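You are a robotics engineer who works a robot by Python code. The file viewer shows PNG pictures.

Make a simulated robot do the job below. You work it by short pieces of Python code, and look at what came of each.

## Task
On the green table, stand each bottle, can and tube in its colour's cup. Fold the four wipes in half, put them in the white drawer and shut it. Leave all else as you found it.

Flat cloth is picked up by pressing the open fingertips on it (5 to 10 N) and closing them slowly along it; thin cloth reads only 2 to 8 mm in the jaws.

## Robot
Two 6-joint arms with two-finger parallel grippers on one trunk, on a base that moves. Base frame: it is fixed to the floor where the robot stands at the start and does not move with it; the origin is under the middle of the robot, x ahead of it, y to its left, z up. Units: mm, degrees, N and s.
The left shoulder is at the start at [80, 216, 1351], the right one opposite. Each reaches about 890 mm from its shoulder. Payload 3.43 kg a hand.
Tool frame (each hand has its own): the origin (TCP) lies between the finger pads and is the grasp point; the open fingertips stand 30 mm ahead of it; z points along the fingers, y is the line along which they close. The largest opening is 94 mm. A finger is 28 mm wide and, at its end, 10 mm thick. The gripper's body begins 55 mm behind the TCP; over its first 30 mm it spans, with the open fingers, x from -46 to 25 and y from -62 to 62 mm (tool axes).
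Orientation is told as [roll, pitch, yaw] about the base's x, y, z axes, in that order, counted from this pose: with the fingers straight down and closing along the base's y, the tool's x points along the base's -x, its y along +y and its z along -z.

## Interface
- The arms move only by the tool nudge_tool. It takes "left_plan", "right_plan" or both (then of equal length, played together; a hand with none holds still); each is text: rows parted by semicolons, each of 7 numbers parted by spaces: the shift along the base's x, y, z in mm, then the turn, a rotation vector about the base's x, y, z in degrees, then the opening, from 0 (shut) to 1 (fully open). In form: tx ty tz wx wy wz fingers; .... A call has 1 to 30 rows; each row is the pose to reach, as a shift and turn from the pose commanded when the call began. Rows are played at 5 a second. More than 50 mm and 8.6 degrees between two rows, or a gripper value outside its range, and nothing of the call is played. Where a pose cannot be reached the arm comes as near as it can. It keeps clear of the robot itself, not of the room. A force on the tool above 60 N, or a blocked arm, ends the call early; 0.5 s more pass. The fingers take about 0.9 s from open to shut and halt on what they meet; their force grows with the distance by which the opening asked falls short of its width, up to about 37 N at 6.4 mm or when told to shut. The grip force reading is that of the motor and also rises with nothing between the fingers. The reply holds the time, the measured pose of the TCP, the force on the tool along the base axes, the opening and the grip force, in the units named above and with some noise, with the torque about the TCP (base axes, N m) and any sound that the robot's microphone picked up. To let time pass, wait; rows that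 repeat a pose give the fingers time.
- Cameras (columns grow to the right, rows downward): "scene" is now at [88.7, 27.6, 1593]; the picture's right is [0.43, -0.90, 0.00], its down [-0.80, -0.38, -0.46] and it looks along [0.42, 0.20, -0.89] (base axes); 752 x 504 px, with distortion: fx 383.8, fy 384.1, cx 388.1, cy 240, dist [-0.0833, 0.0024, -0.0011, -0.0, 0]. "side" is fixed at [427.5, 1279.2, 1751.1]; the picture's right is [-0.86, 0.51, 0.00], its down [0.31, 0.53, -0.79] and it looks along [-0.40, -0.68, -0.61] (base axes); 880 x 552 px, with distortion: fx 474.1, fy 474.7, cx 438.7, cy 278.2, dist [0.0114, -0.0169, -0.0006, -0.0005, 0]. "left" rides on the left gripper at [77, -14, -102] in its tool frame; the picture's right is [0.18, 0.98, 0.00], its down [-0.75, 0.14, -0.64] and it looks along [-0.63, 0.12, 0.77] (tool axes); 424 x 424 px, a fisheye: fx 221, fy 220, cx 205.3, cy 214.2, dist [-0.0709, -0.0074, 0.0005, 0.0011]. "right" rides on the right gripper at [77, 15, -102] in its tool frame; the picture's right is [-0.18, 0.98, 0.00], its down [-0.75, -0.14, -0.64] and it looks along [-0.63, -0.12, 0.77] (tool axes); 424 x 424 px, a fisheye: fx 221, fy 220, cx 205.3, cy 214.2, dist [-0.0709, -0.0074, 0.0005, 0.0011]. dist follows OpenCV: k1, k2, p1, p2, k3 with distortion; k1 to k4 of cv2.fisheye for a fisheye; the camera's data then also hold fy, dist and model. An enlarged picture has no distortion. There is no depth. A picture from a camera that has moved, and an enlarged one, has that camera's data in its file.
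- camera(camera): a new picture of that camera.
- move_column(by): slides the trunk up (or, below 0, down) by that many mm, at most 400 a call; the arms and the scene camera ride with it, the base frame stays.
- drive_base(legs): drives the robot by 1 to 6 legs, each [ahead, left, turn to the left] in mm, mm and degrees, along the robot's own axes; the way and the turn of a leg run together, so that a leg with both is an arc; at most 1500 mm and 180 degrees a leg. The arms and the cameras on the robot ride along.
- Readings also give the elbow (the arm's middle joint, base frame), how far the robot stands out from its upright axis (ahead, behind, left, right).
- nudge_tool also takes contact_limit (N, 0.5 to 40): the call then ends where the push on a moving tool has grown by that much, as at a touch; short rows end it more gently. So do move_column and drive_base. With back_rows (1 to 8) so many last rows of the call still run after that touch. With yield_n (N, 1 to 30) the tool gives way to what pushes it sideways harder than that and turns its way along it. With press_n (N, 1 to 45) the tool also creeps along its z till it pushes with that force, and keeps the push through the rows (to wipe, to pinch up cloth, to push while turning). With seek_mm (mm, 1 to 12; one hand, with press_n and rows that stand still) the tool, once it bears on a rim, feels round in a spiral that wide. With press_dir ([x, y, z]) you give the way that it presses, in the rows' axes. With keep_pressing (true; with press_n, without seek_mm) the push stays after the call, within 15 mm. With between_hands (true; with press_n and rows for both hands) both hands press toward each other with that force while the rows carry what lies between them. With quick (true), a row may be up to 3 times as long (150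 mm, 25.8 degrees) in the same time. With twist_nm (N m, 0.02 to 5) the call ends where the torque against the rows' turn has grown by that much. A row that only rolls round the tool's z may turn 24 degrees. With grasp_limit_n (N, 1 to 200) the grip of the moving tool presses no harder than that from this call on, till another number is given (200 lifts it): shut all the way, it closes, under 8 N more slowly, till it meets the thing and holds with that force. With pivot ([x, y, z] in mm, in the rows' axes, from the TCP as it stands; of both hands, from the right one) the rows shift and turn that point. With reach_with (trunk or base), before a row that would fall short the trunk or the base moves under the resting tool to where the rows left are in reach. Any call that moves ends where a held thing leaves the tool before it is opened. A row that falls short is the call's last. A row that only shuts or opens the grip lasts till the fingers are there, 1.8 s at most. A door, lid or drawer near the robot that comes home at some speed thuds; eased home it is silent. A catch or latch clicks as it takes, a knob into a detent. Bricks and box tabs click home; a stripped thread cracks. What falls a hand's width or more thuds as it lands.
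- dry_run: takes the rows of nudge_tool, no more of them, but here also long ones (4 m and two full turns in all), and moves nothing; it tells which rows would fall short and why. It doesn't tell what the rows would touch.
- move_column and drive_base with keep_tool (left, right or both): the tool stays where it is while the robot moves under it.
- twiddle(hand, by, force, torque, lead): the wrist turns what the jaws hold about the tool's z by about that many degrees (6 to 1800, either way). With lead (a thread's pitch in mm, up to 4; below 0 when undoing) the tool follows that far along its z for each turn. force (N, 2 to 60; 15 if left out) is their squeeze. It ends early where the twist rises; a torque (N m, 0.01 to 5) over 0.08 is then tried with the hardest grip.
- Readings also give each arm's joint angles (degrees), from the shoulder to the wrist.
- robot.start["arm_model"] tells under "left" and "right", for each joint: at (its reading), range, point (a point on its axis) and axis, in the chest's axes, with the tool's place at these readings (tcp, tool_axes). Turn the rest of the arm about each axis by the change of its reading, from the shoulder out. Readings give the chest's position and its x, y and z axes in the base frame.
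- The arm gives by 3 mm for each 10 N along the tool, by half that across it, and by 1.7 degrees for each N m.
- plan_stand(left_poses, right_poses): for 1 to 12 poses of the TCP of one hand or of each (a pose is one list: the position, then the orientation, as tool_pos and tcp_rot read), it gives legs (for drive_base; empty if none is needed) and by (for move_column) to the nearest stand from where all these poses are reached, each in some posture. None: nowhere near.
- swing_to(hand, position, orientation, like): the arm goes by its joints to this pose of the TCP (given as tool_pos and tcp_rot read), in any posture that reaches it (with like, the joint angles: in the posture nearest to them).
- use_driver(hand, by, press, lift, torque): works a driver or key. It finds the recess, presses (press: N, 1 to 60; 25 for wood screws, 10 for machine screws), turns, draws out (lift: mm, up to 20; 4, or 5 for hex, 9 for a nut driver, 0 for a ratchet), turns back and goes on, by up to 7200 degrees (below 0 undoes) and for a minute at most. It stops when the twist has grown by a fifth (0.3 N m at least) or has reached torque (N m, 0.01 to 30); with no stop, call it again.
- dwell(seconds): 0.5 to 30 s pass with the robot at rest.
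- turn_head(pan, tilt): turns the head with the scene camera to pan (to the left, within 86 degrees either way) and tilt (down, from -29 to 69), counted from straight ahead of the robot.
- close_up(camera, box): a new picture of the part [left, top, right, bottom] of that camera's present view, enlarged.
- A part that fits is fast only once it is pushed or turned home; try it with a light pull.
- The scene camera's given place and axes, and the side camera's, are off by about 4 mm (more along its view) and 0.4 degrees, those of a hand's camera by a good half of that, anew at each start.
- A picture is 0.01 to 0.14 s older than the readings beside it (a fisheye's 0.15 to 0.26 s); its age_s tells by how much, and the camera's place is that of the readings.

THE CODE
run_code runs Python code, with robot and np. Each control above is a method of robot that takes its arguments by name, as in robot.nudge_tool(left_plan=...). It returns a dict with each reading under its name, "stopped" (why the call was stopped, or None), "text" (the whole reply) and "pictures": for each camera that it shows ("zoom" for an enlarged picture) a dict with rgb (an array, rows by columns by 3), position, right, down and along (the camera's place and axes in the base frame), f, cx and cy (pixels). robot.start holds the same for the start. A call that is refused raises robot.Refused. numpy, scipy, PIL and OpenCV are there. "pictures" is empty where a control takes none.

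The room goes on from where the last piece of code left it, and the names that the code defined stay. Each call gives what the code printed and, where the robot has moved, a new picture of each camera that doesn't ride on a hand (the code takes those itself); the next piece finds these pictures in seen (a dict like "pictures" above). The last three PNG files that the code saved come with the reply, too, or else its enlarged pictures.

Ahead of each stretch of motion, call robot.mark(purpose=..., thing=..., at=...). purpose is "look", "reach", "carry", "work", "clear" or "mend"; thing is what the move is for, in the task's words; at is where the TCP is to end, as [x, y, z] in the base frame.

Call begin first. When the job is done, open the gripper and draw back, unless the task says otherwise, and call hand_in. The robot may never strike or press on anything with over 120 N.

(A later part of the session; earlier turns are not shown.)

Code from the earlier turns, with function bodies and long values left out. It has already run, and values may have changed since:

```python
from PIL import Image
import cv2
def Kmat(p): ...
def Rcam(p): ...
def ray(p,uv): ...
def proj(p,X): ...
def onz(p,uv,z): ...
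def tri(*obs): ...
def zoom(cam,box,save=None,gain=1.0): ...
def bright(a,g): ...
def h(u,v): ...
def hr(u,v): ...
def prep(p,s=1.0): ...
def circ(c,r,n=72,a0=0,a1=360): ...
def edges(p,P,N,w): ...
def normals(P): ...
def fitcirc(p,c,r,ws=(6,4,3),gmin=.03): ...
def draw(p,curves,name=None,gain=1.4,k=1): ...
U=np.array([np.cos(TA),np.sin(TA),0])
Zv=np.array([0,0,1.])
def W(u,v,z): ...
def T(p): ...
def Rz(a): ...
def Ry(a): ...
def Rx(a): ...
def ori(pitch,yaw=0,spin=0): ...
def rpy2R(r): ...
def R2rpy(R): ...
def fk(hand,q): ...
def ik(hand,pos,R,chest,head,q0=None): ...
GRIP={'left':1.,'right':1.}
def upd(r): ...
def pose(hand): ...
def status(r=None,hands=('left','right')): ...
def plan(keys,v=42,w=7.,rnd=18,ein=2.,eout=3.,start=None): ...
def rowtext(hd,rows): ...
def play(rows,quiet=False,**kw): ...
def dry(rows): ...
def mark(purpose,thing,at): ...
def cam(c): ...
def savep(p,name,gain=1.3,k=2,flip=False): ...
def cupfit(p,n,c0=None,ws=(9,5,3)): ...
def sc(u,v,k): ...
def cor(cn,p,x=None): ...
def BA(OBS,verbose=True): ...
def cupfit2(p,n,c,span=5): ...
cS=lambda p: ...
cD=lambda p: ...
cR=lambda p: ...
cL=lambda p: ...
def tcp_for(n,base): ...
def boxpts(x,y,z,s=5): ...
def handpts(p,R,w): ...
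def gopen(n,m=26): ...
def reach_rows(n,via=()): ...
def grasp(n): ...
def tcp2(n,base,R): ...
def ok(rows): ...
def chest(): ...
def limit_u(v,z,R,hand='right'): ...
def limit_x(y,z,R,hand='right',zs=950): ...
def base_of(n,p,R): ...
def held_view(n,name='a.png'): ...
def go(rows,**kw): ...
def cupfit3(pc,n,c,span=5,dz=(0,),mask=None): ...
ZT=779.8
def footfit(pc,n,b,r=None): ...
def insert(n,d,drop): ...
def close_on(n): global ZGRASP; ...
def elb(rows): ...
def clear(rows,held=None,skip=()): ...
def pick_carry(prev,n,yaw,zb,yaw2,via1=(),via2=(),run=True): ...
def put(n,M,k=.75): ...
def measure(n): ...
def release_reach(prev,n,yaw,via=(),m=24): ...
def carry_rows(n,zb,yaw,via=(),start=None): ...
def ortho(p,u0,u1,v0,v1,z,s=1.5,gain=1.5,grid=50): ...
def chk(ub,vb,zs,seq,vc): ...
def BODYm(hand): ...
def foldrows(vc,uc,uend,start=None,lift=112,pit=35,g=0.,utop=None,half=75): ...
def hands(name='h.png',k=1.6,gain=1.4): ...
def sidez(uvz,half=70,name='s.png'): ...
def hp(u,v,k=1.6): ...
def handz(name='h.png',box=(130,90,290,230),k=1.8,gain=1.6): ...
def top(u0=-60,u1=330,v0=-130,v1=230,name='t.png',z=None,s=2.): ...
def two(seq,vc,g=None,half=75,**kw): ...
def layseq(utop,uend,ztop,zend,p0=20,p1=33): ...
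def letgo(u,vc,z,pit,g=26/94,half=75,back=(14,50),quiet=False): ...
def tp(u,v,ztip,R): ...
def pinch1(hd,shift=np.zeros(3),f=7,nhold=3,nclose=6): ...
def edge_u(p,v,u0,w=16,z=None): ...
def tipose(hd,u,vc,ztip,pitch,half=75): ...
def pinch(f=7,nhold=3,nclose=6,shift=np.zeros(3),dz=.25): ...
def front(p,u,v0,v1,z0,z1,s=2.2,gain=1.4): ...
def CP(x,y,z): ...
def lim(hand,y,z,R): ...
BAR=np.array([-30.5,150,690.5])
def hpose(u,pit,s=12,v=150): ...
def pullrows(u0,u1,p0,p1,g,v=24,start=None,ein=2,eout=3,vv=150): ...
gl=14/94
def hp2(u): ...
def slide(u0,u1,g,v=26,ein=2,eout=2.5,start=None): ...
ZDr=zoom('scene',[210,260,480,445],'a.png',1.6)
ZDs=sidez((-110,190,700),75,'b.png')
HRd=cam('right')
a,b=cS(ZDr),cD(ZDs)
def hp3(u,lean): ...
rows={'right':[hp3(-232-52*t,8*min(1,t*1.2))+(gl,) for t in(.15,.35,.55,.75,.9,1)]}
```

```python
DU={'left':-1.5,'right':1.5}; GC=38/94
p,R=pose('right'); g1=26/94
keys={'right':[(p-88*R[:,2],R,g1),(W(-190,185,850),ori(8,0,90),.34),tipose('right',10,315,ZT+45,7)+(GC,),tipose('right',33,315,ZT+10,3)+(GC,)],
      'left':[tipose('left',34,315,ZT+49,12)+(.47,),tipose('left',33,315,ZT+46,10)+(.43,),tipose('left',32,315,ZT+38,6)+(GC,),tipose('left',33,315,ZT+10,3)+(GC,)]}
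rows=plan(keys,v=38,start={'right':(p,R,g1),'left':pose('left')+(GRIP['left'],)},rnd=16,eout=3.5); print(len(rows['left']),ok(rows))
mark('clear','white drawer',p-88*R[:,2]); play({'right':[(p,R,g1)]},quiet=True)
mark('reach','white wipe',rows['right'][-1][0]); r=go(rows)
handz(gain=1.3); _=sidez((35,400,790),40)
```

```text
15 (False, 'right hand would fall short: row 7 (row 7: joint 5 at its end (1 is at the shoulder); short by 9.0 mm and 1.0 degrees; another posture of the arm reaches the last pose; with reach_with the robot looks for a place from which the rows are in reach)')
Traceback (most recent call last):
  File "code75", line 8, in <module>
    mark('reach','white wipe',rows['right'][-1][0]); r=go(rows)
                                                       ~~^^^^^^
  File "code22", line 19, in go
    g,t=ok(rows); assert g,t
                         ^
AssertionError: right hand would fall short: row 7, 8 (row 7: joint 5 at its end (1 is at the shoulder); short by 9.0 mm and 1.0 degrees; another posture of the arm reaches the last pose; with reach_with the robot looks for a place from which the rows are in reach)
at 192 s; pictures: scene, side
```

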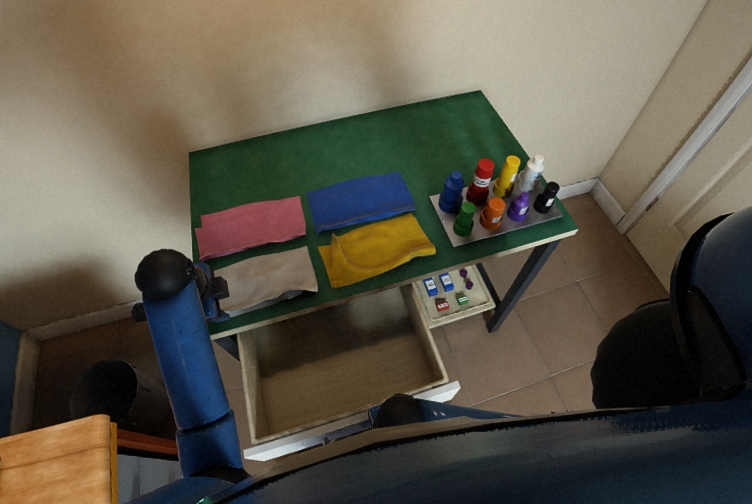

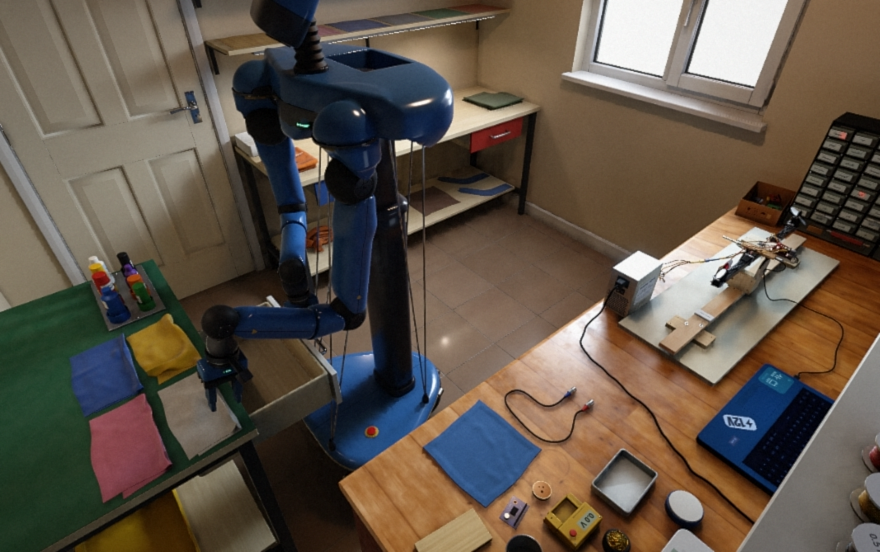

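```python
p,R=pose('right')
keys['right']=[(p-90*R[:,2],R,g1),(W(-175,175,826),ori(13,0,90),.34),tipose('right',5,312,ZT+45,11)+(GC,),tipose('right',33,315,ZT+10,3)+(GC,)]
rows=plan(keys,v=38,rnd=16,eout=3.5); print(len(rows['left']),[tuple(T(a+30*b[:,2]).round()) for a,b,c in rows['right']])
mark('reach','white wipe',rows['right'][-1][0]); r=go(rows)
handz(gain=1.3); _=sidez((35,400,790),40)
```

```text
15 [(np.float64(-285.0), np.float64(150.0), np.float64(689.0)), (np.float64(-285.0), np.float64(147.0), np.float64(717.0)), (np.float64(-284.0), np.float64(142.0), np.float64(752.0)), (np.float64(-265.0), np.float64(146.0), np.float64(773.0)), (np.float64(-230.0), np.float64(156.0), np.float64(782.0)), (np.float64(-195.0), np.float64(167.0), np.float64(790.0)), (np.float64(-161.0), np.float64(178.0), np.float64(798.0)), (np.float64(-127.0), np.float64(190.0), np.float64(803.0)), (np.float64(-94.0), np.float64(201.0), np.float64(809.0)), (np.float64(-60.0), np.float64(213.0), np.float64(814.0)), (np.float64(-27.0), np.float64(225.0), np.float64(819.0)), (np.float64(4.0), np.float64(235.0), np.float64(819.0)), (np.float64(22.0), np.float64(239.0), np.float64(805.0)), (np.float64(31.0), np.float64(240.0), np.float64(794.0)), (np.float64(34.0), np.float64(240.0), np.float64(790.0))]
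t 194.9 stopped: None chest [-447.8  177.8 1285.8]
  right uvz [ 33.4 240.1 820.5] rot [-2.7, 0.0, 99.4] F [1.2, 0.7, 0.9] w 37.2 gf 0.0 q [-35.4, 21.4, 0.0, 86.6, -1.7, -105.9, -55.2]
  left uvz [ 30.  390.5 819.3] rot [3.1, 0.0, -81.0] F [1.5, -0.4, -0.3] w 38.4 gf 0.1 q [-0.5, 7.0, 0.0, 106.6, -0.1, -110.5, -89.8]
at 195 s; pictures: scene, side, h.png, s.png
```

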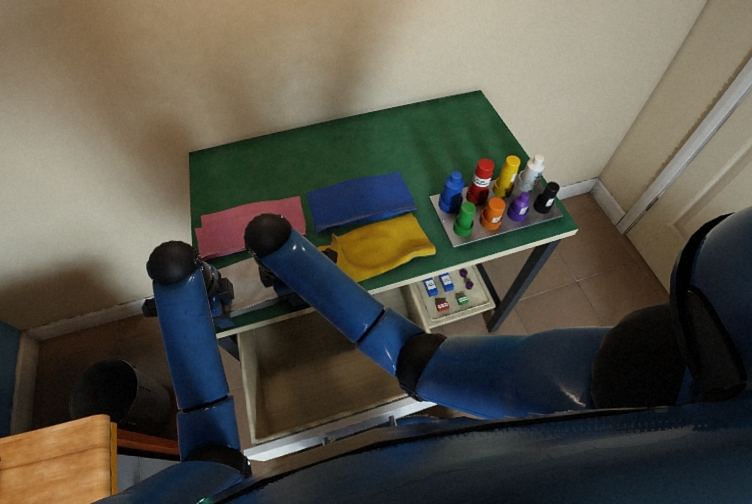

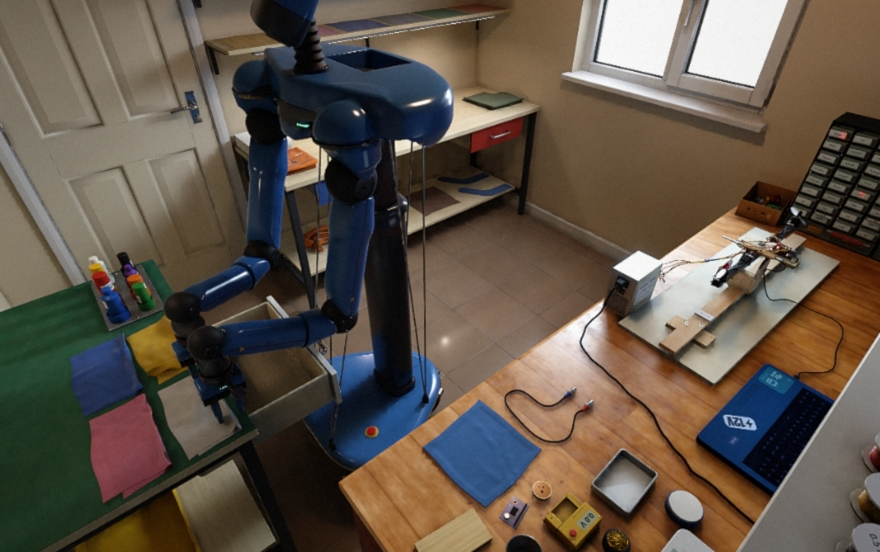

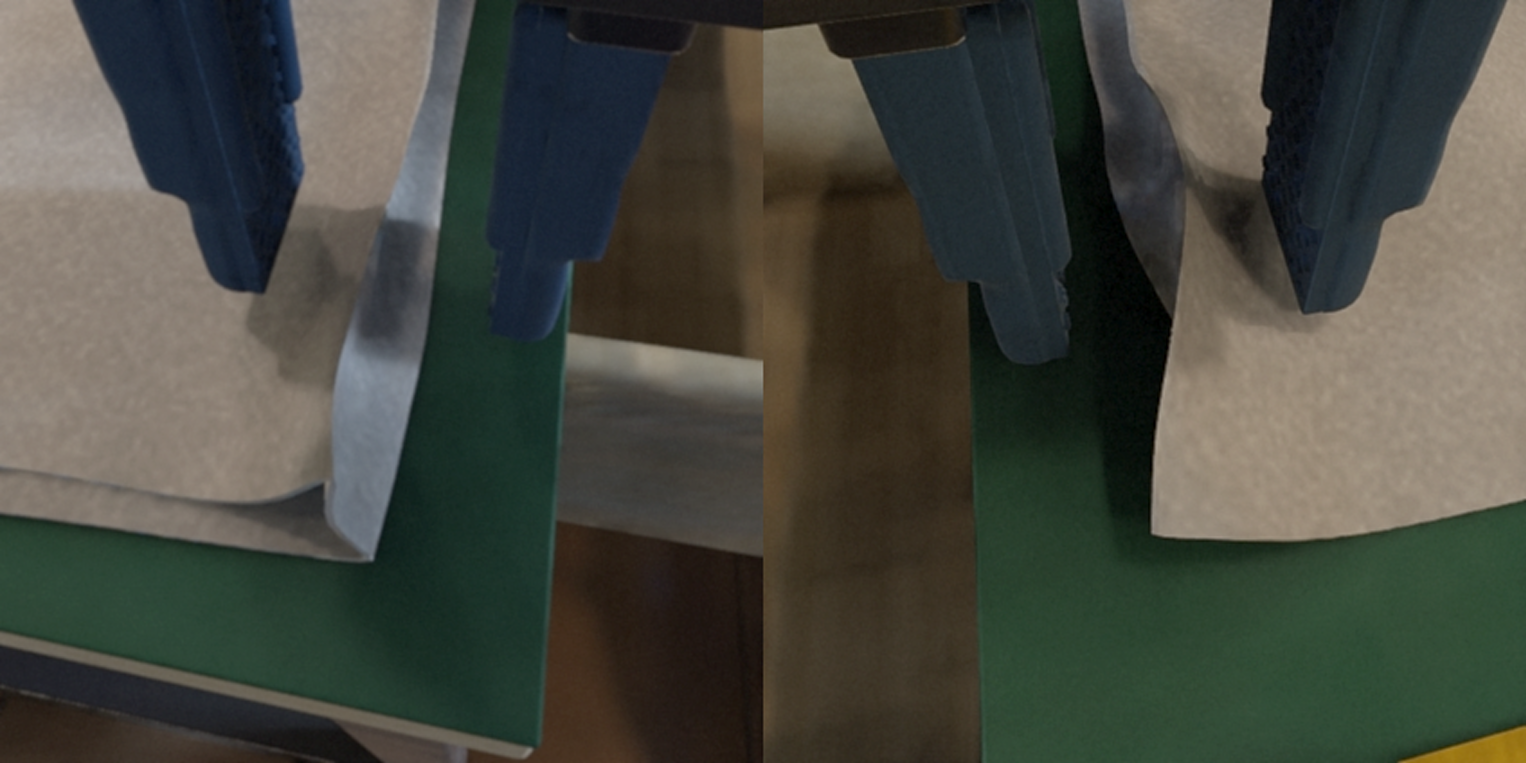

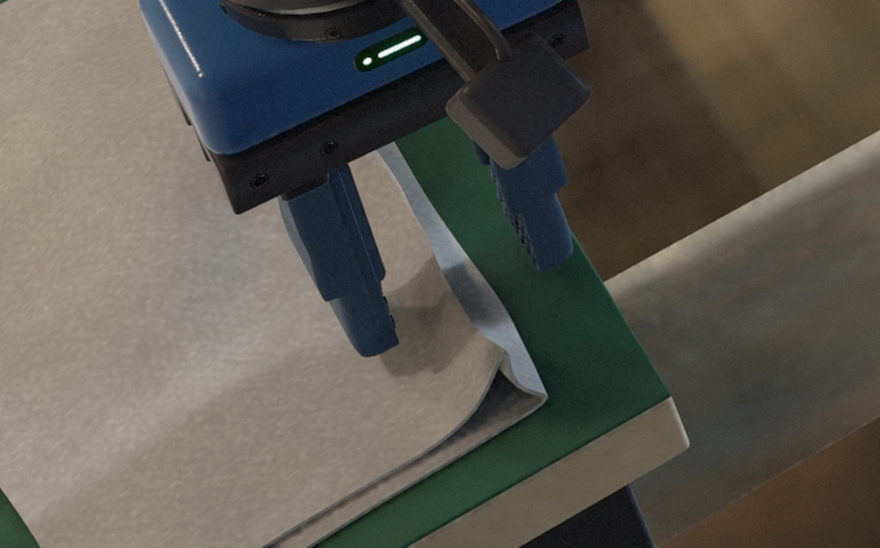

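```python
def crease_pinch(f=6,shift=(16,16),nhold=3,nclose=6):
    rows={}
    for hd,sh in zip(('left','right'),shift):
        p,R=pose(hd); g0=GRIP[hd]; gs=[g0]*nhold+list(np.linspace(g0,12/94,nclose)[1:])+[0,0,0,0]
        lag=[g0]+gs[:-1]; lag[-3]=lag[-4]/2
        rows[hd]=[(p+U*sh*(1-l/g0)-Zv*.2*(i+1),R,g) for i,(g,l) in enumerate(zip(gs,lag))]
    r=play(rows,press_n=f)
    if r['stopped'] and 'left the tool' in r['stopped']:
        r=play({hd:[(pose(hd)[0]+U*(i+1)*1.2,pose(hd)[1],0) for i in range(3)] for hd in('left','right')},press_n=5)
    return r
mark('reach','white wipe',pose('right')[0]-Zv*7+U*16); r=crease_pinch()
handz(gain=1.3); _=sidez((50,400,790),40); _t=top(-30,200,170,470,s=3)
```

```text
t 197.9 stopped: None chest [-450.1  177.4 1285.7]
  left uvz [ 44.2 389.6 811.8] rot [2.8, -0.2, -80.8] F [-4.2, -3.1, 4.1] w 2.9 gf 5.6 q [-0.4, 9.3, 0.0, 102.2, 0.2, -108.8, -89.6]
  right uvz [ 47.1 240.6 811.8] rot [-2.6, 0.2, 99.5] F [-5.0, 1.1, 6.0] w 3.4 gf 7.7 q [-34.4, 23.4, 0.0, 81.9, -1.6, -103.3, -56.2]
at 198 s; pictures: scene, side, h.png, s.png, t.png
```

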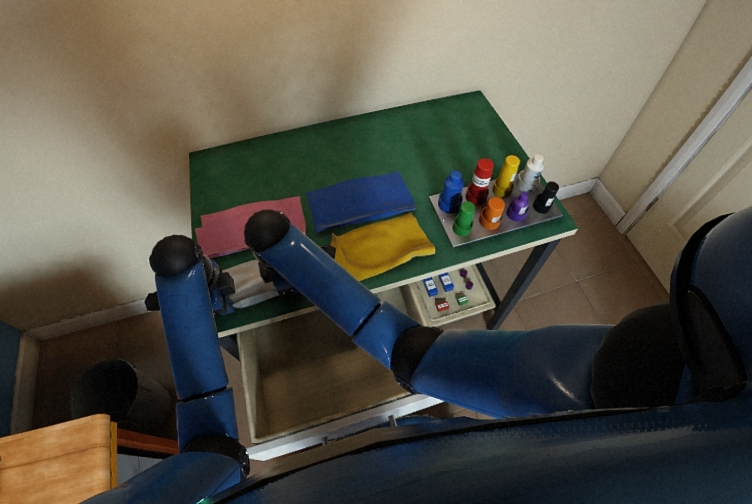

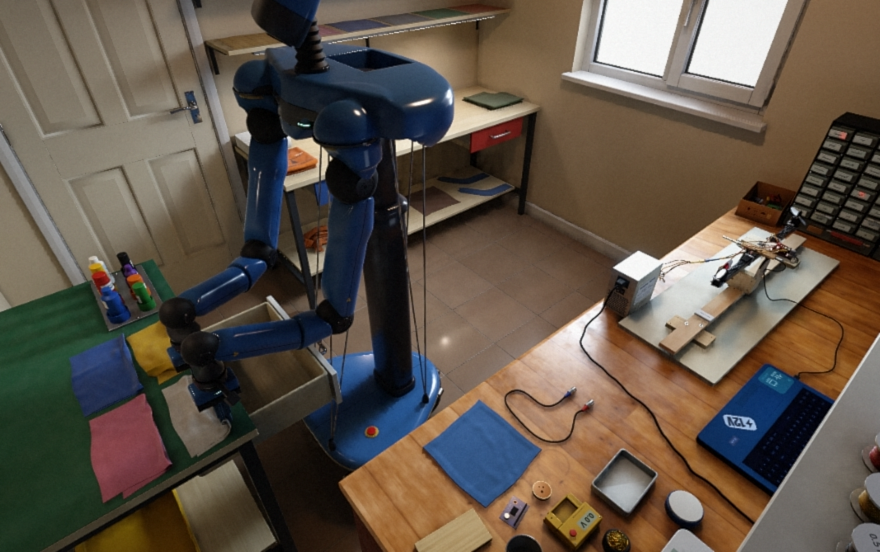

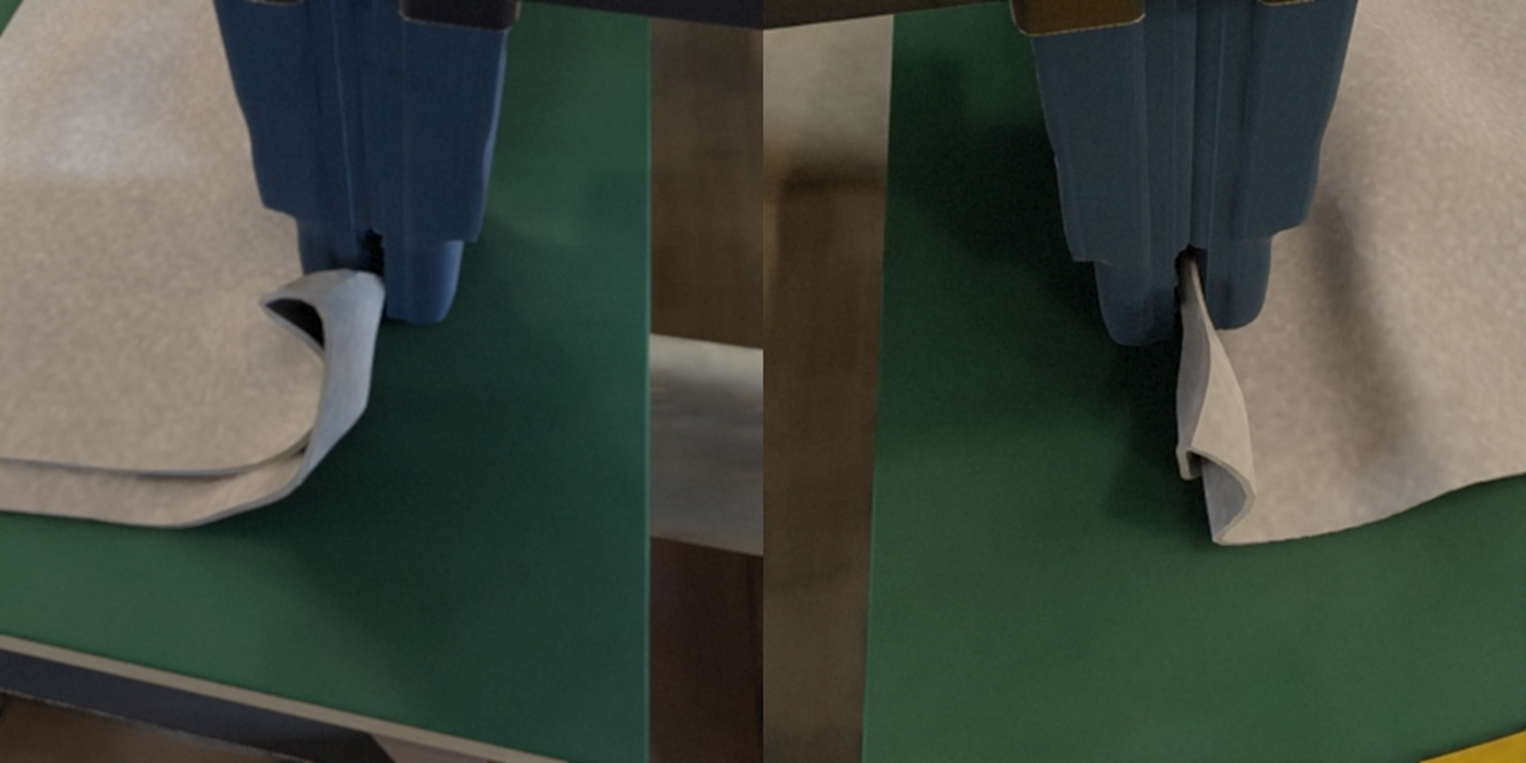

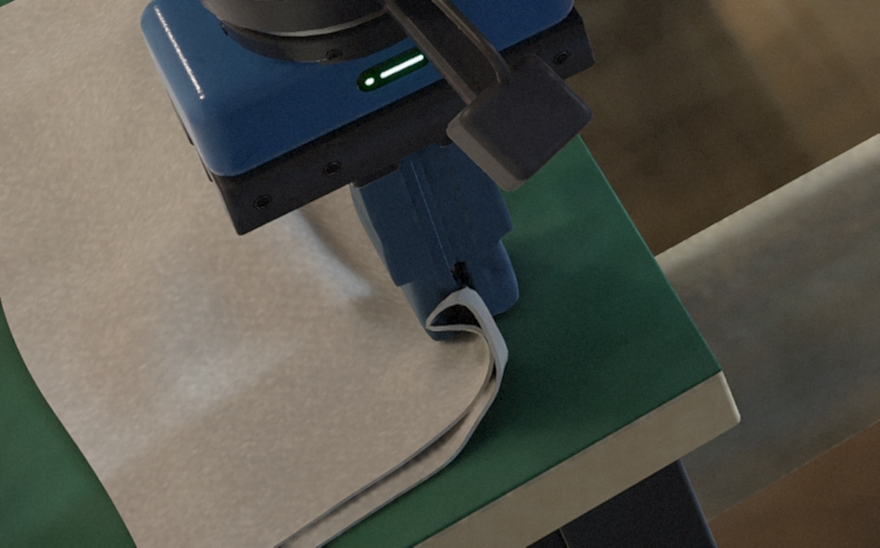

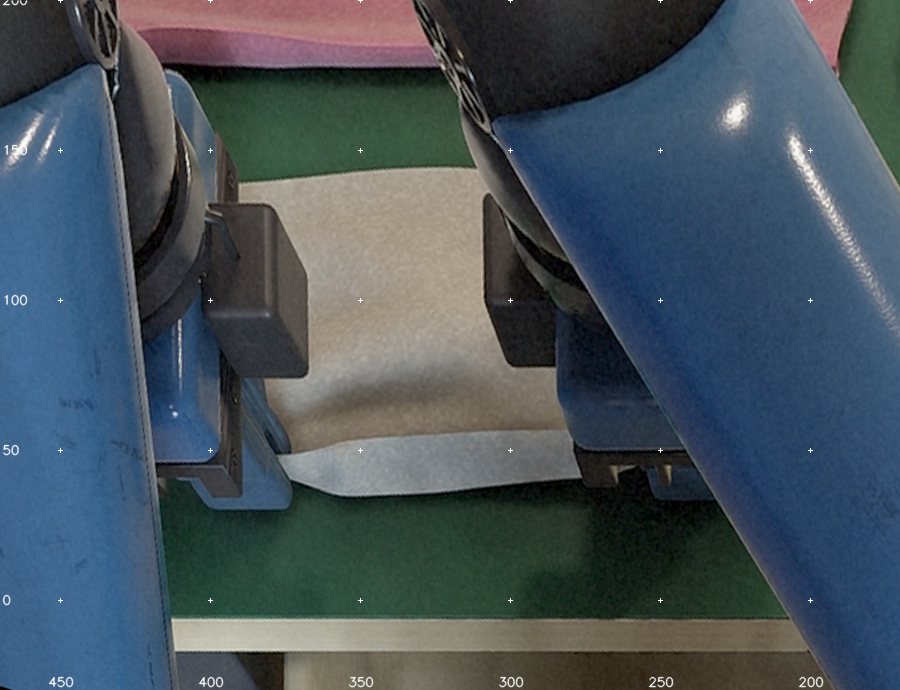

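```python
DU={'left':0.,'right':0.}; VD=188; ZF=631.
def fix(rows,off):
    """take out the give that a press left between the commanded and the measured pose"""
    n=len(rows['left']); return {hd:[(p+off*min(1,(i+1)/3),R,g) for i,(p,R,g) in enumerate(rows[hd])] for hd in rows}
seq=[(48,ZT+55,12,0,315),(42,ZT+108,23,0,312),(-20,ZT+112,25,0,245),(-48,ZT+70,22,0,196),(-46,ZF+160,19,0,VD),(-34,ZF+128,18,0,VD)]
rows=fix(two(seq,315,0.,v=27,w=5,rnd=14),Zv*2-U*2); print(len(rows['left']),ok(rows))
mark('carry','white wipe',tipose('right',-134,VD,ZF+18,9)[0]); r=go(rows)
handz(box=(120,40,300,220),gain=1.5); _=sidez((-50,220,720),60); _=zoom('scene',[210,260,480,445],'a.png',1.6)
```

```text
17 (True, 'every row is in reach')
t 201.9 stopped: None chest [-447.9  177.8 1285.8]
  left uvz [-43.2 263.7 785.6] rot [18.1, -0.2, -80.8] F [-0.7, -0.1, -1.4] w 2.6 gf 4.1 q [-26.3, -9.5, 0.0, 116.6, -7.8, -90.7, -65.0]
  right uvz [-43.3 112.3 786.3] rot [-18.4, -0.2, 98.9] F [-0.3, 0.5, -1.0] w 2.9 gf 5.6 q [-30.0, -8.1, 0.0, 115.4, -9.1, -91.2, -61.1]
at 203 s; pictures: scene, side, h.png, s.png, a.png
```

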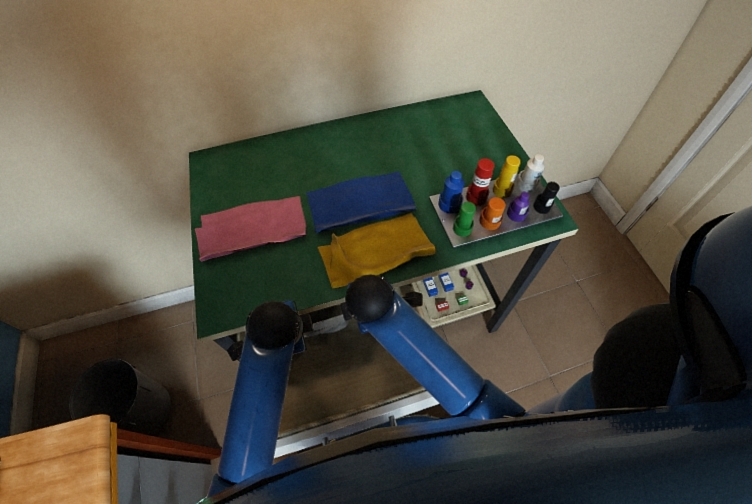

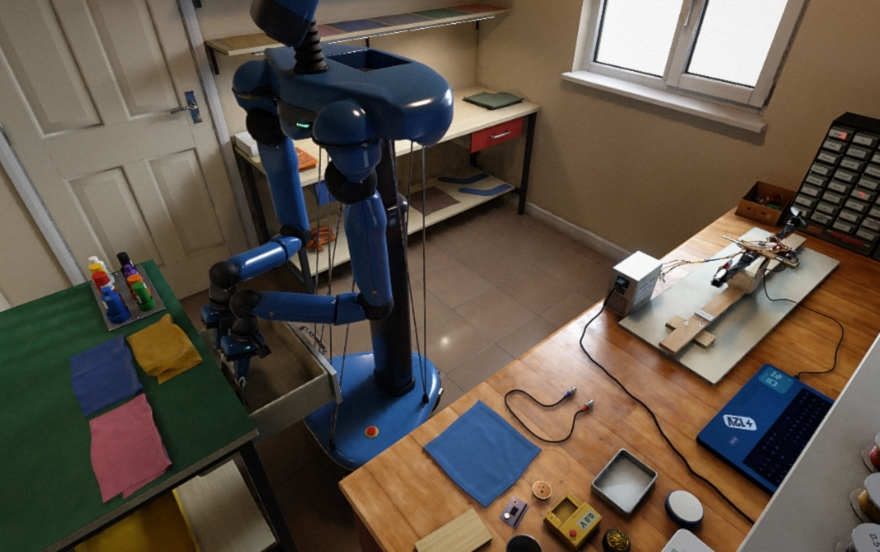

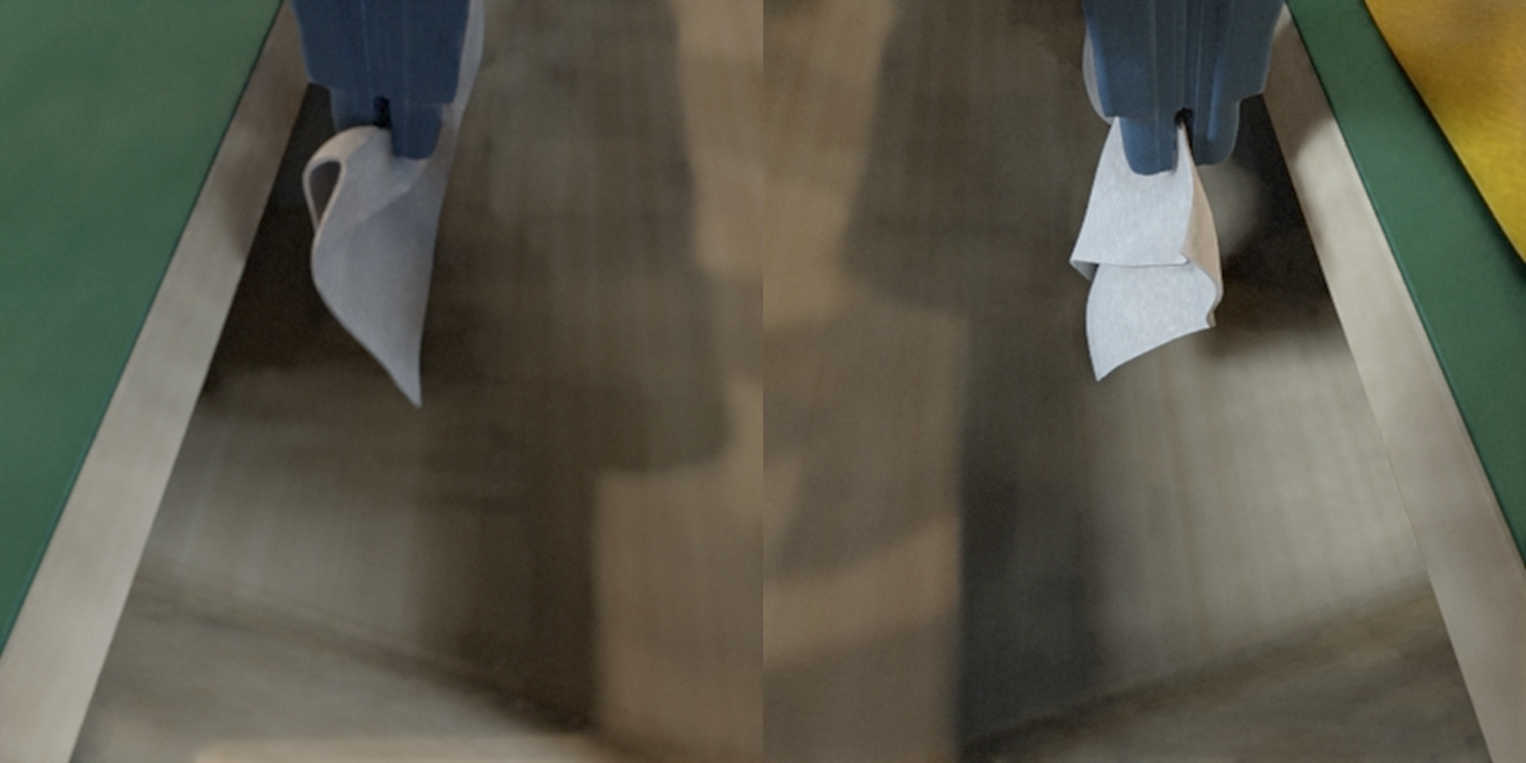

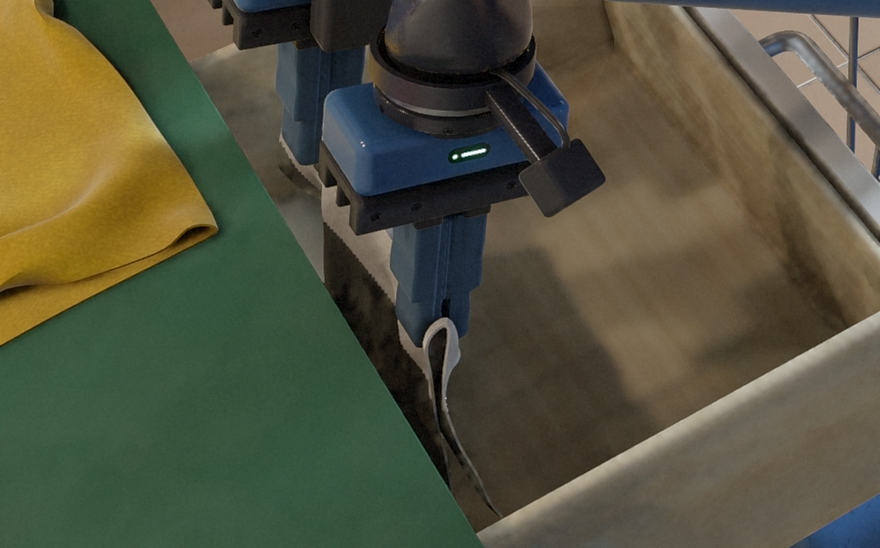

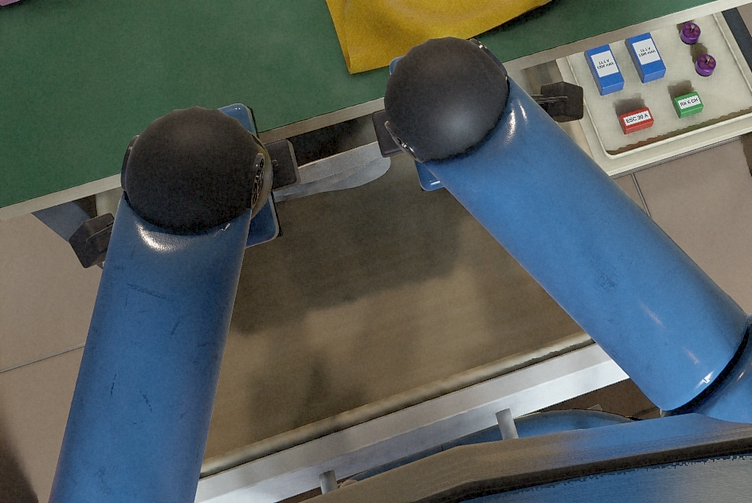

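```python
ZRh=zoom('right',(180,90,270,180),None); savep(ZRh,'a.png',flip=True,gain=1.6)
ZSc=zoom('scene',[290,290,370,345],'b.png',1.9)
ZLh=zoom('left',(160,90,250,180),None); savep(ZLh,'c.png',flip=True,gain=1.6)
```

```text
at 203 s; pictures: a.png, b.png, c.png
```

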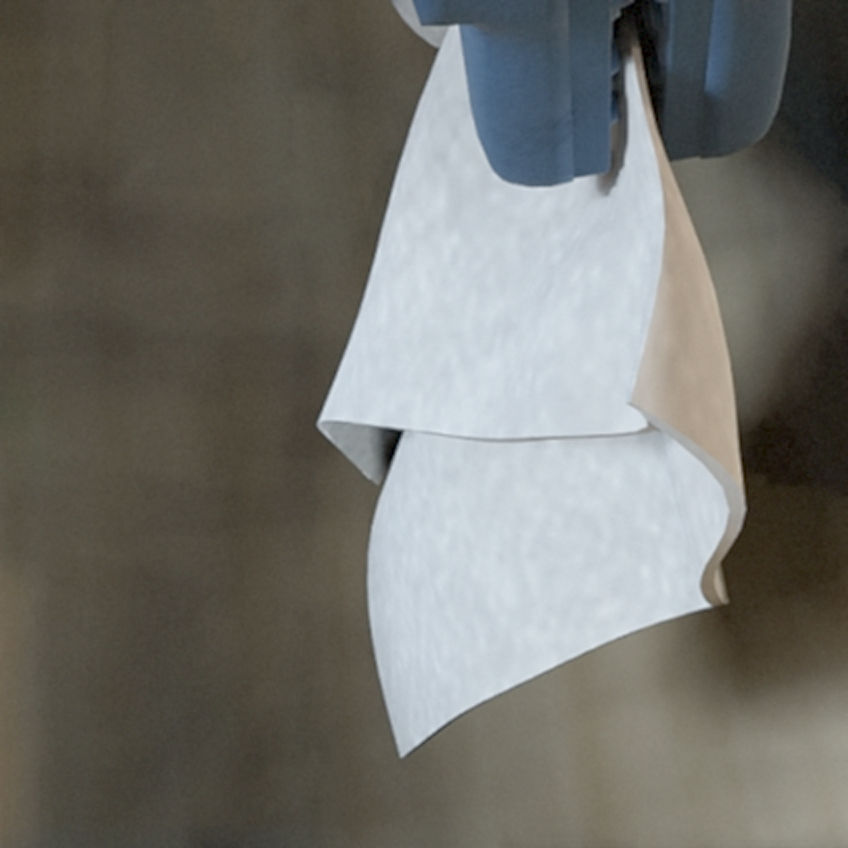

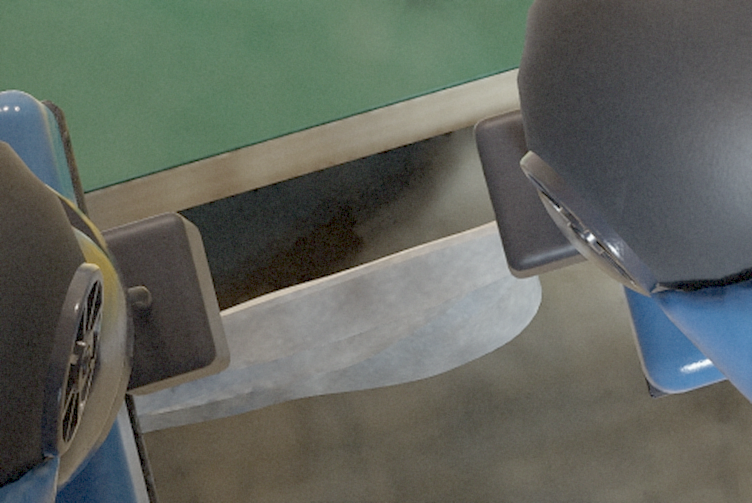

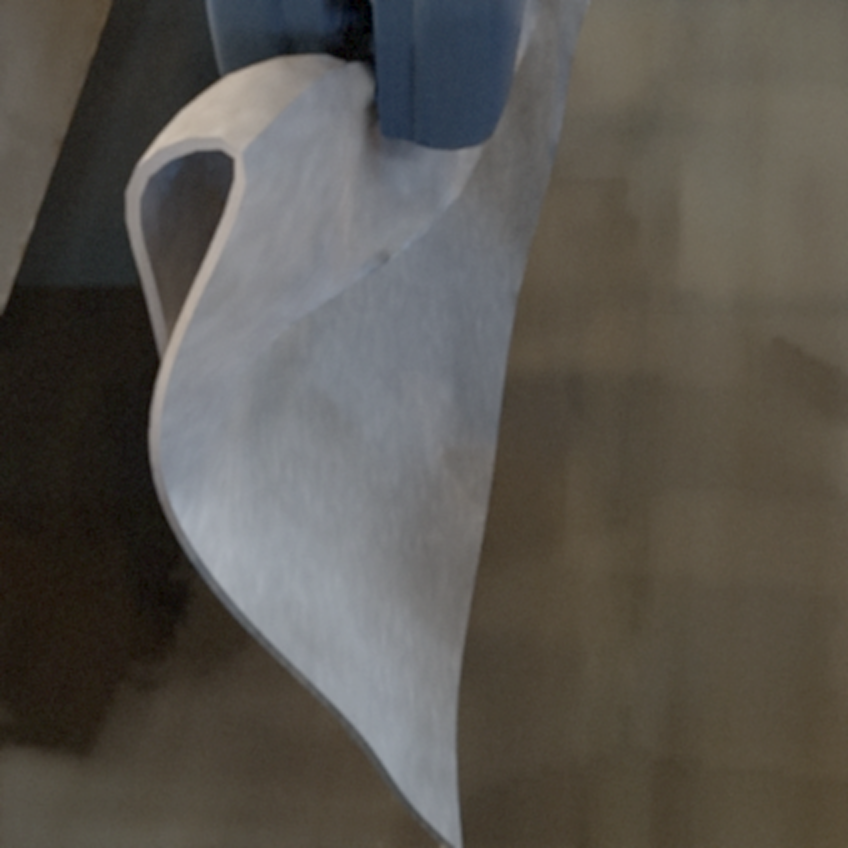

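```python
def drawer_lay(zf,uend=-134,utop=-28,hang=104,zend=18):
    return [(utop,zf+hang+6,18,0,VD)]+[s+(0,VD) for s in layseq(utop,uend,zf+hang,zf+zend,18,9)]
rows=two(drawer_lay(ZF),VD,0.,v=18,w=4,rnd=6); print(len(rows['left']))
mark('carry','white wipe',rows['right'][-1][0]); r=go(rows)
handz(box=(120,40,300,220),gain=1.5); _=sidez((-90,220,680),60); _t=top(-260,60,-20,400,z=ZF+3,s=2.2)
```

```text
12
t 205.9 stopped: None chest [-448.   177.7 1285.8]
  left uvz [-138.5  262.3  678.7] rot [9.0, 0.4, -80.7] F [-0.1, 1.2, 0.6] w 2.4 gf 4.0 q [-33.9, -18.2, 0.0, 106.1, -5.4, -80.6, -55.5]
  right uvz [-138.4  112.5  678.9] rot [-8.8, 0.0, 99.7] F [1.5, 1.2, -0.3] w 2.9 gf 5.8 q [-37.2, -16.5, 0.0, 104.9, -5.3, -81.3, -52.8]
at 206 s; pictures: scene, side, h.png, s.png, t.png
```

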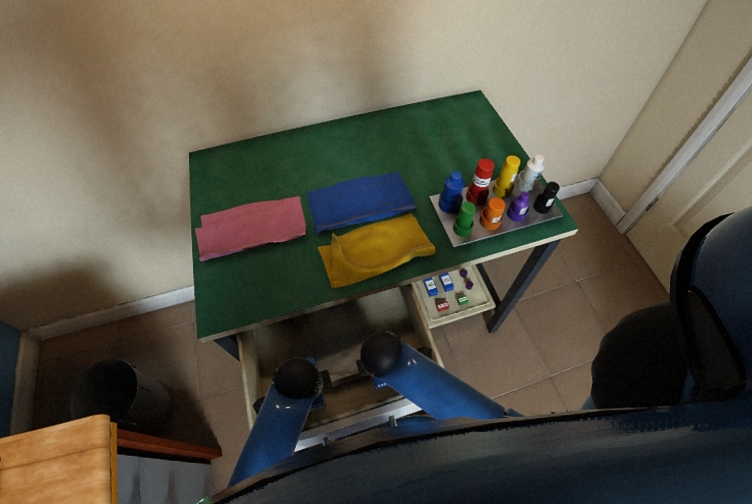

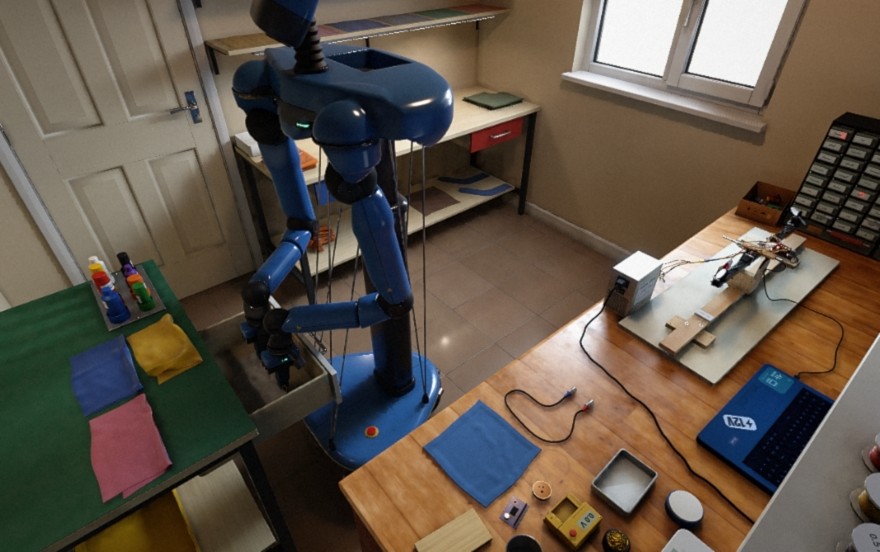

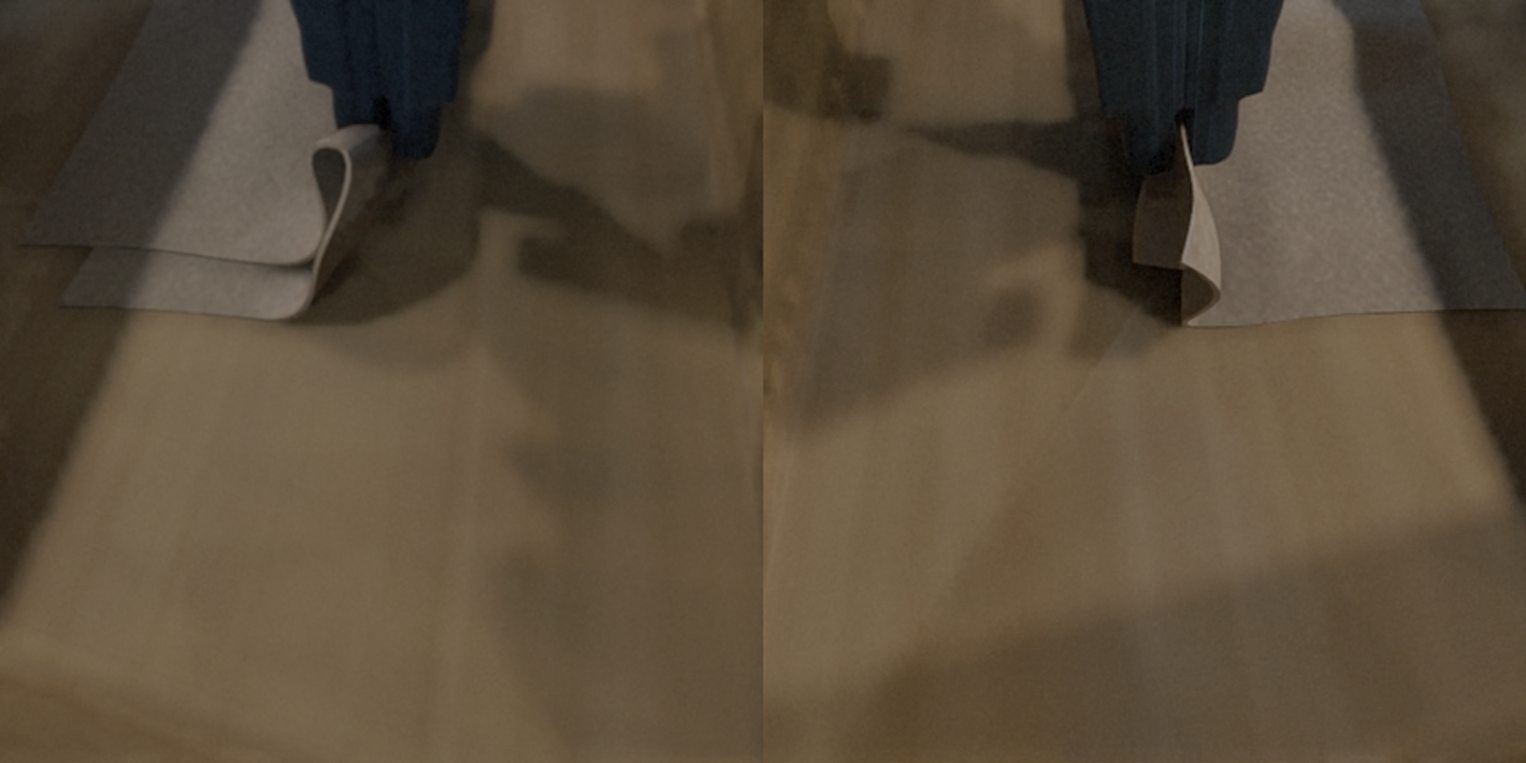

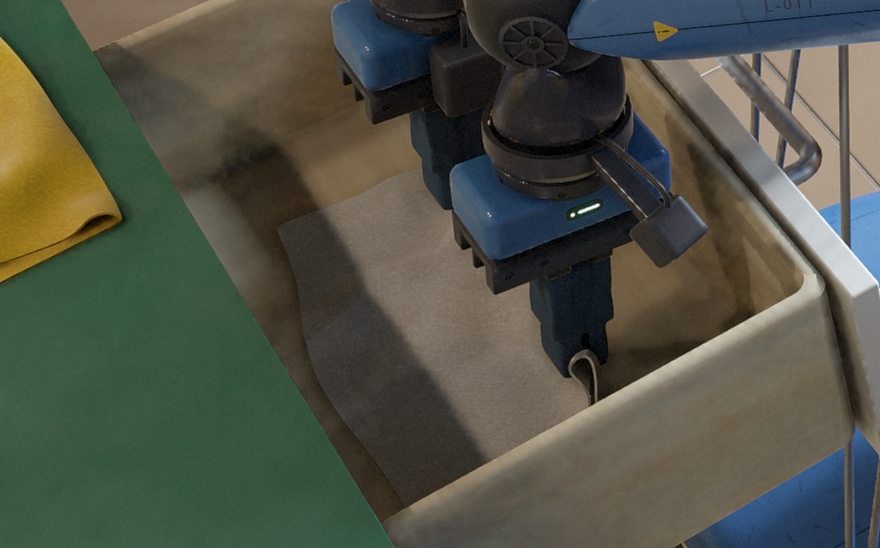

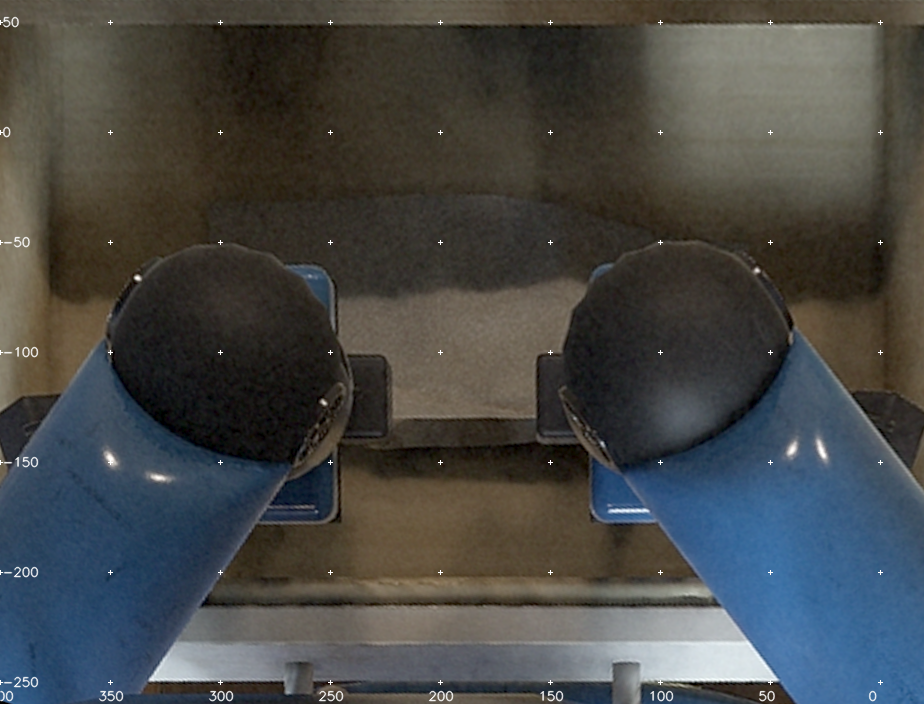

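```python
HZ={}
def handz(name='h.png',box=(130,90,290,230),k=1.8,gain=1.6):
    for c in('left','right'): HZ[c]=cor(c,zoom(c,box))
    HZ['k']=k; im=np.concatenate([bright(HZ[c]['rgb'],gain)[::-1,::-1] for c in('left','right')],1); Image.fromarray(cv2.resize(im,None,fx=k,fy=k,interpolation=cv2.INTER_CUBIC)).save(name)
def hz(u,v,z):
    k=HZ['k']; s='left' if u<424*k else 'right'; u=u%(424*k); return T(onz(HZ[s],(423-((u+.5)/k-.5),423-((v+.5)/k-.5)),z))
mark('clear','white wipe',pose('right')[0]); g=36/94
r=play({hd:[pose(hd)+(g,)] for hd in('left','right')})
handz(box=(90,40,330,240),gain=2.0); _=sidez((-110,220,660),45)
```

```text
t 206.9 stopped: None chest [-447.9  177.8 1285.8]
  left uvz [-138.4  263.4  678.4] rot [9.0, 0.4, -80.7] F [-0.4, 1.3, -0.4] w 35.5 gf 0.1 q [-33.7, -18.3, 0.0, 106.1, -5.4, -80.6, -55.7]
  right uvz [-138.4  112.6  678.7] rot [-8.8, 0.0, 99.2] F [1.8, 0.2, -0.4] w 36.0 gf 0.1 q [-37.2, -16.5, 0.0, 104.8, -5.4, -81.3, -52.3]
at 207 s; pictures: scene, side, h.png, s.png
```

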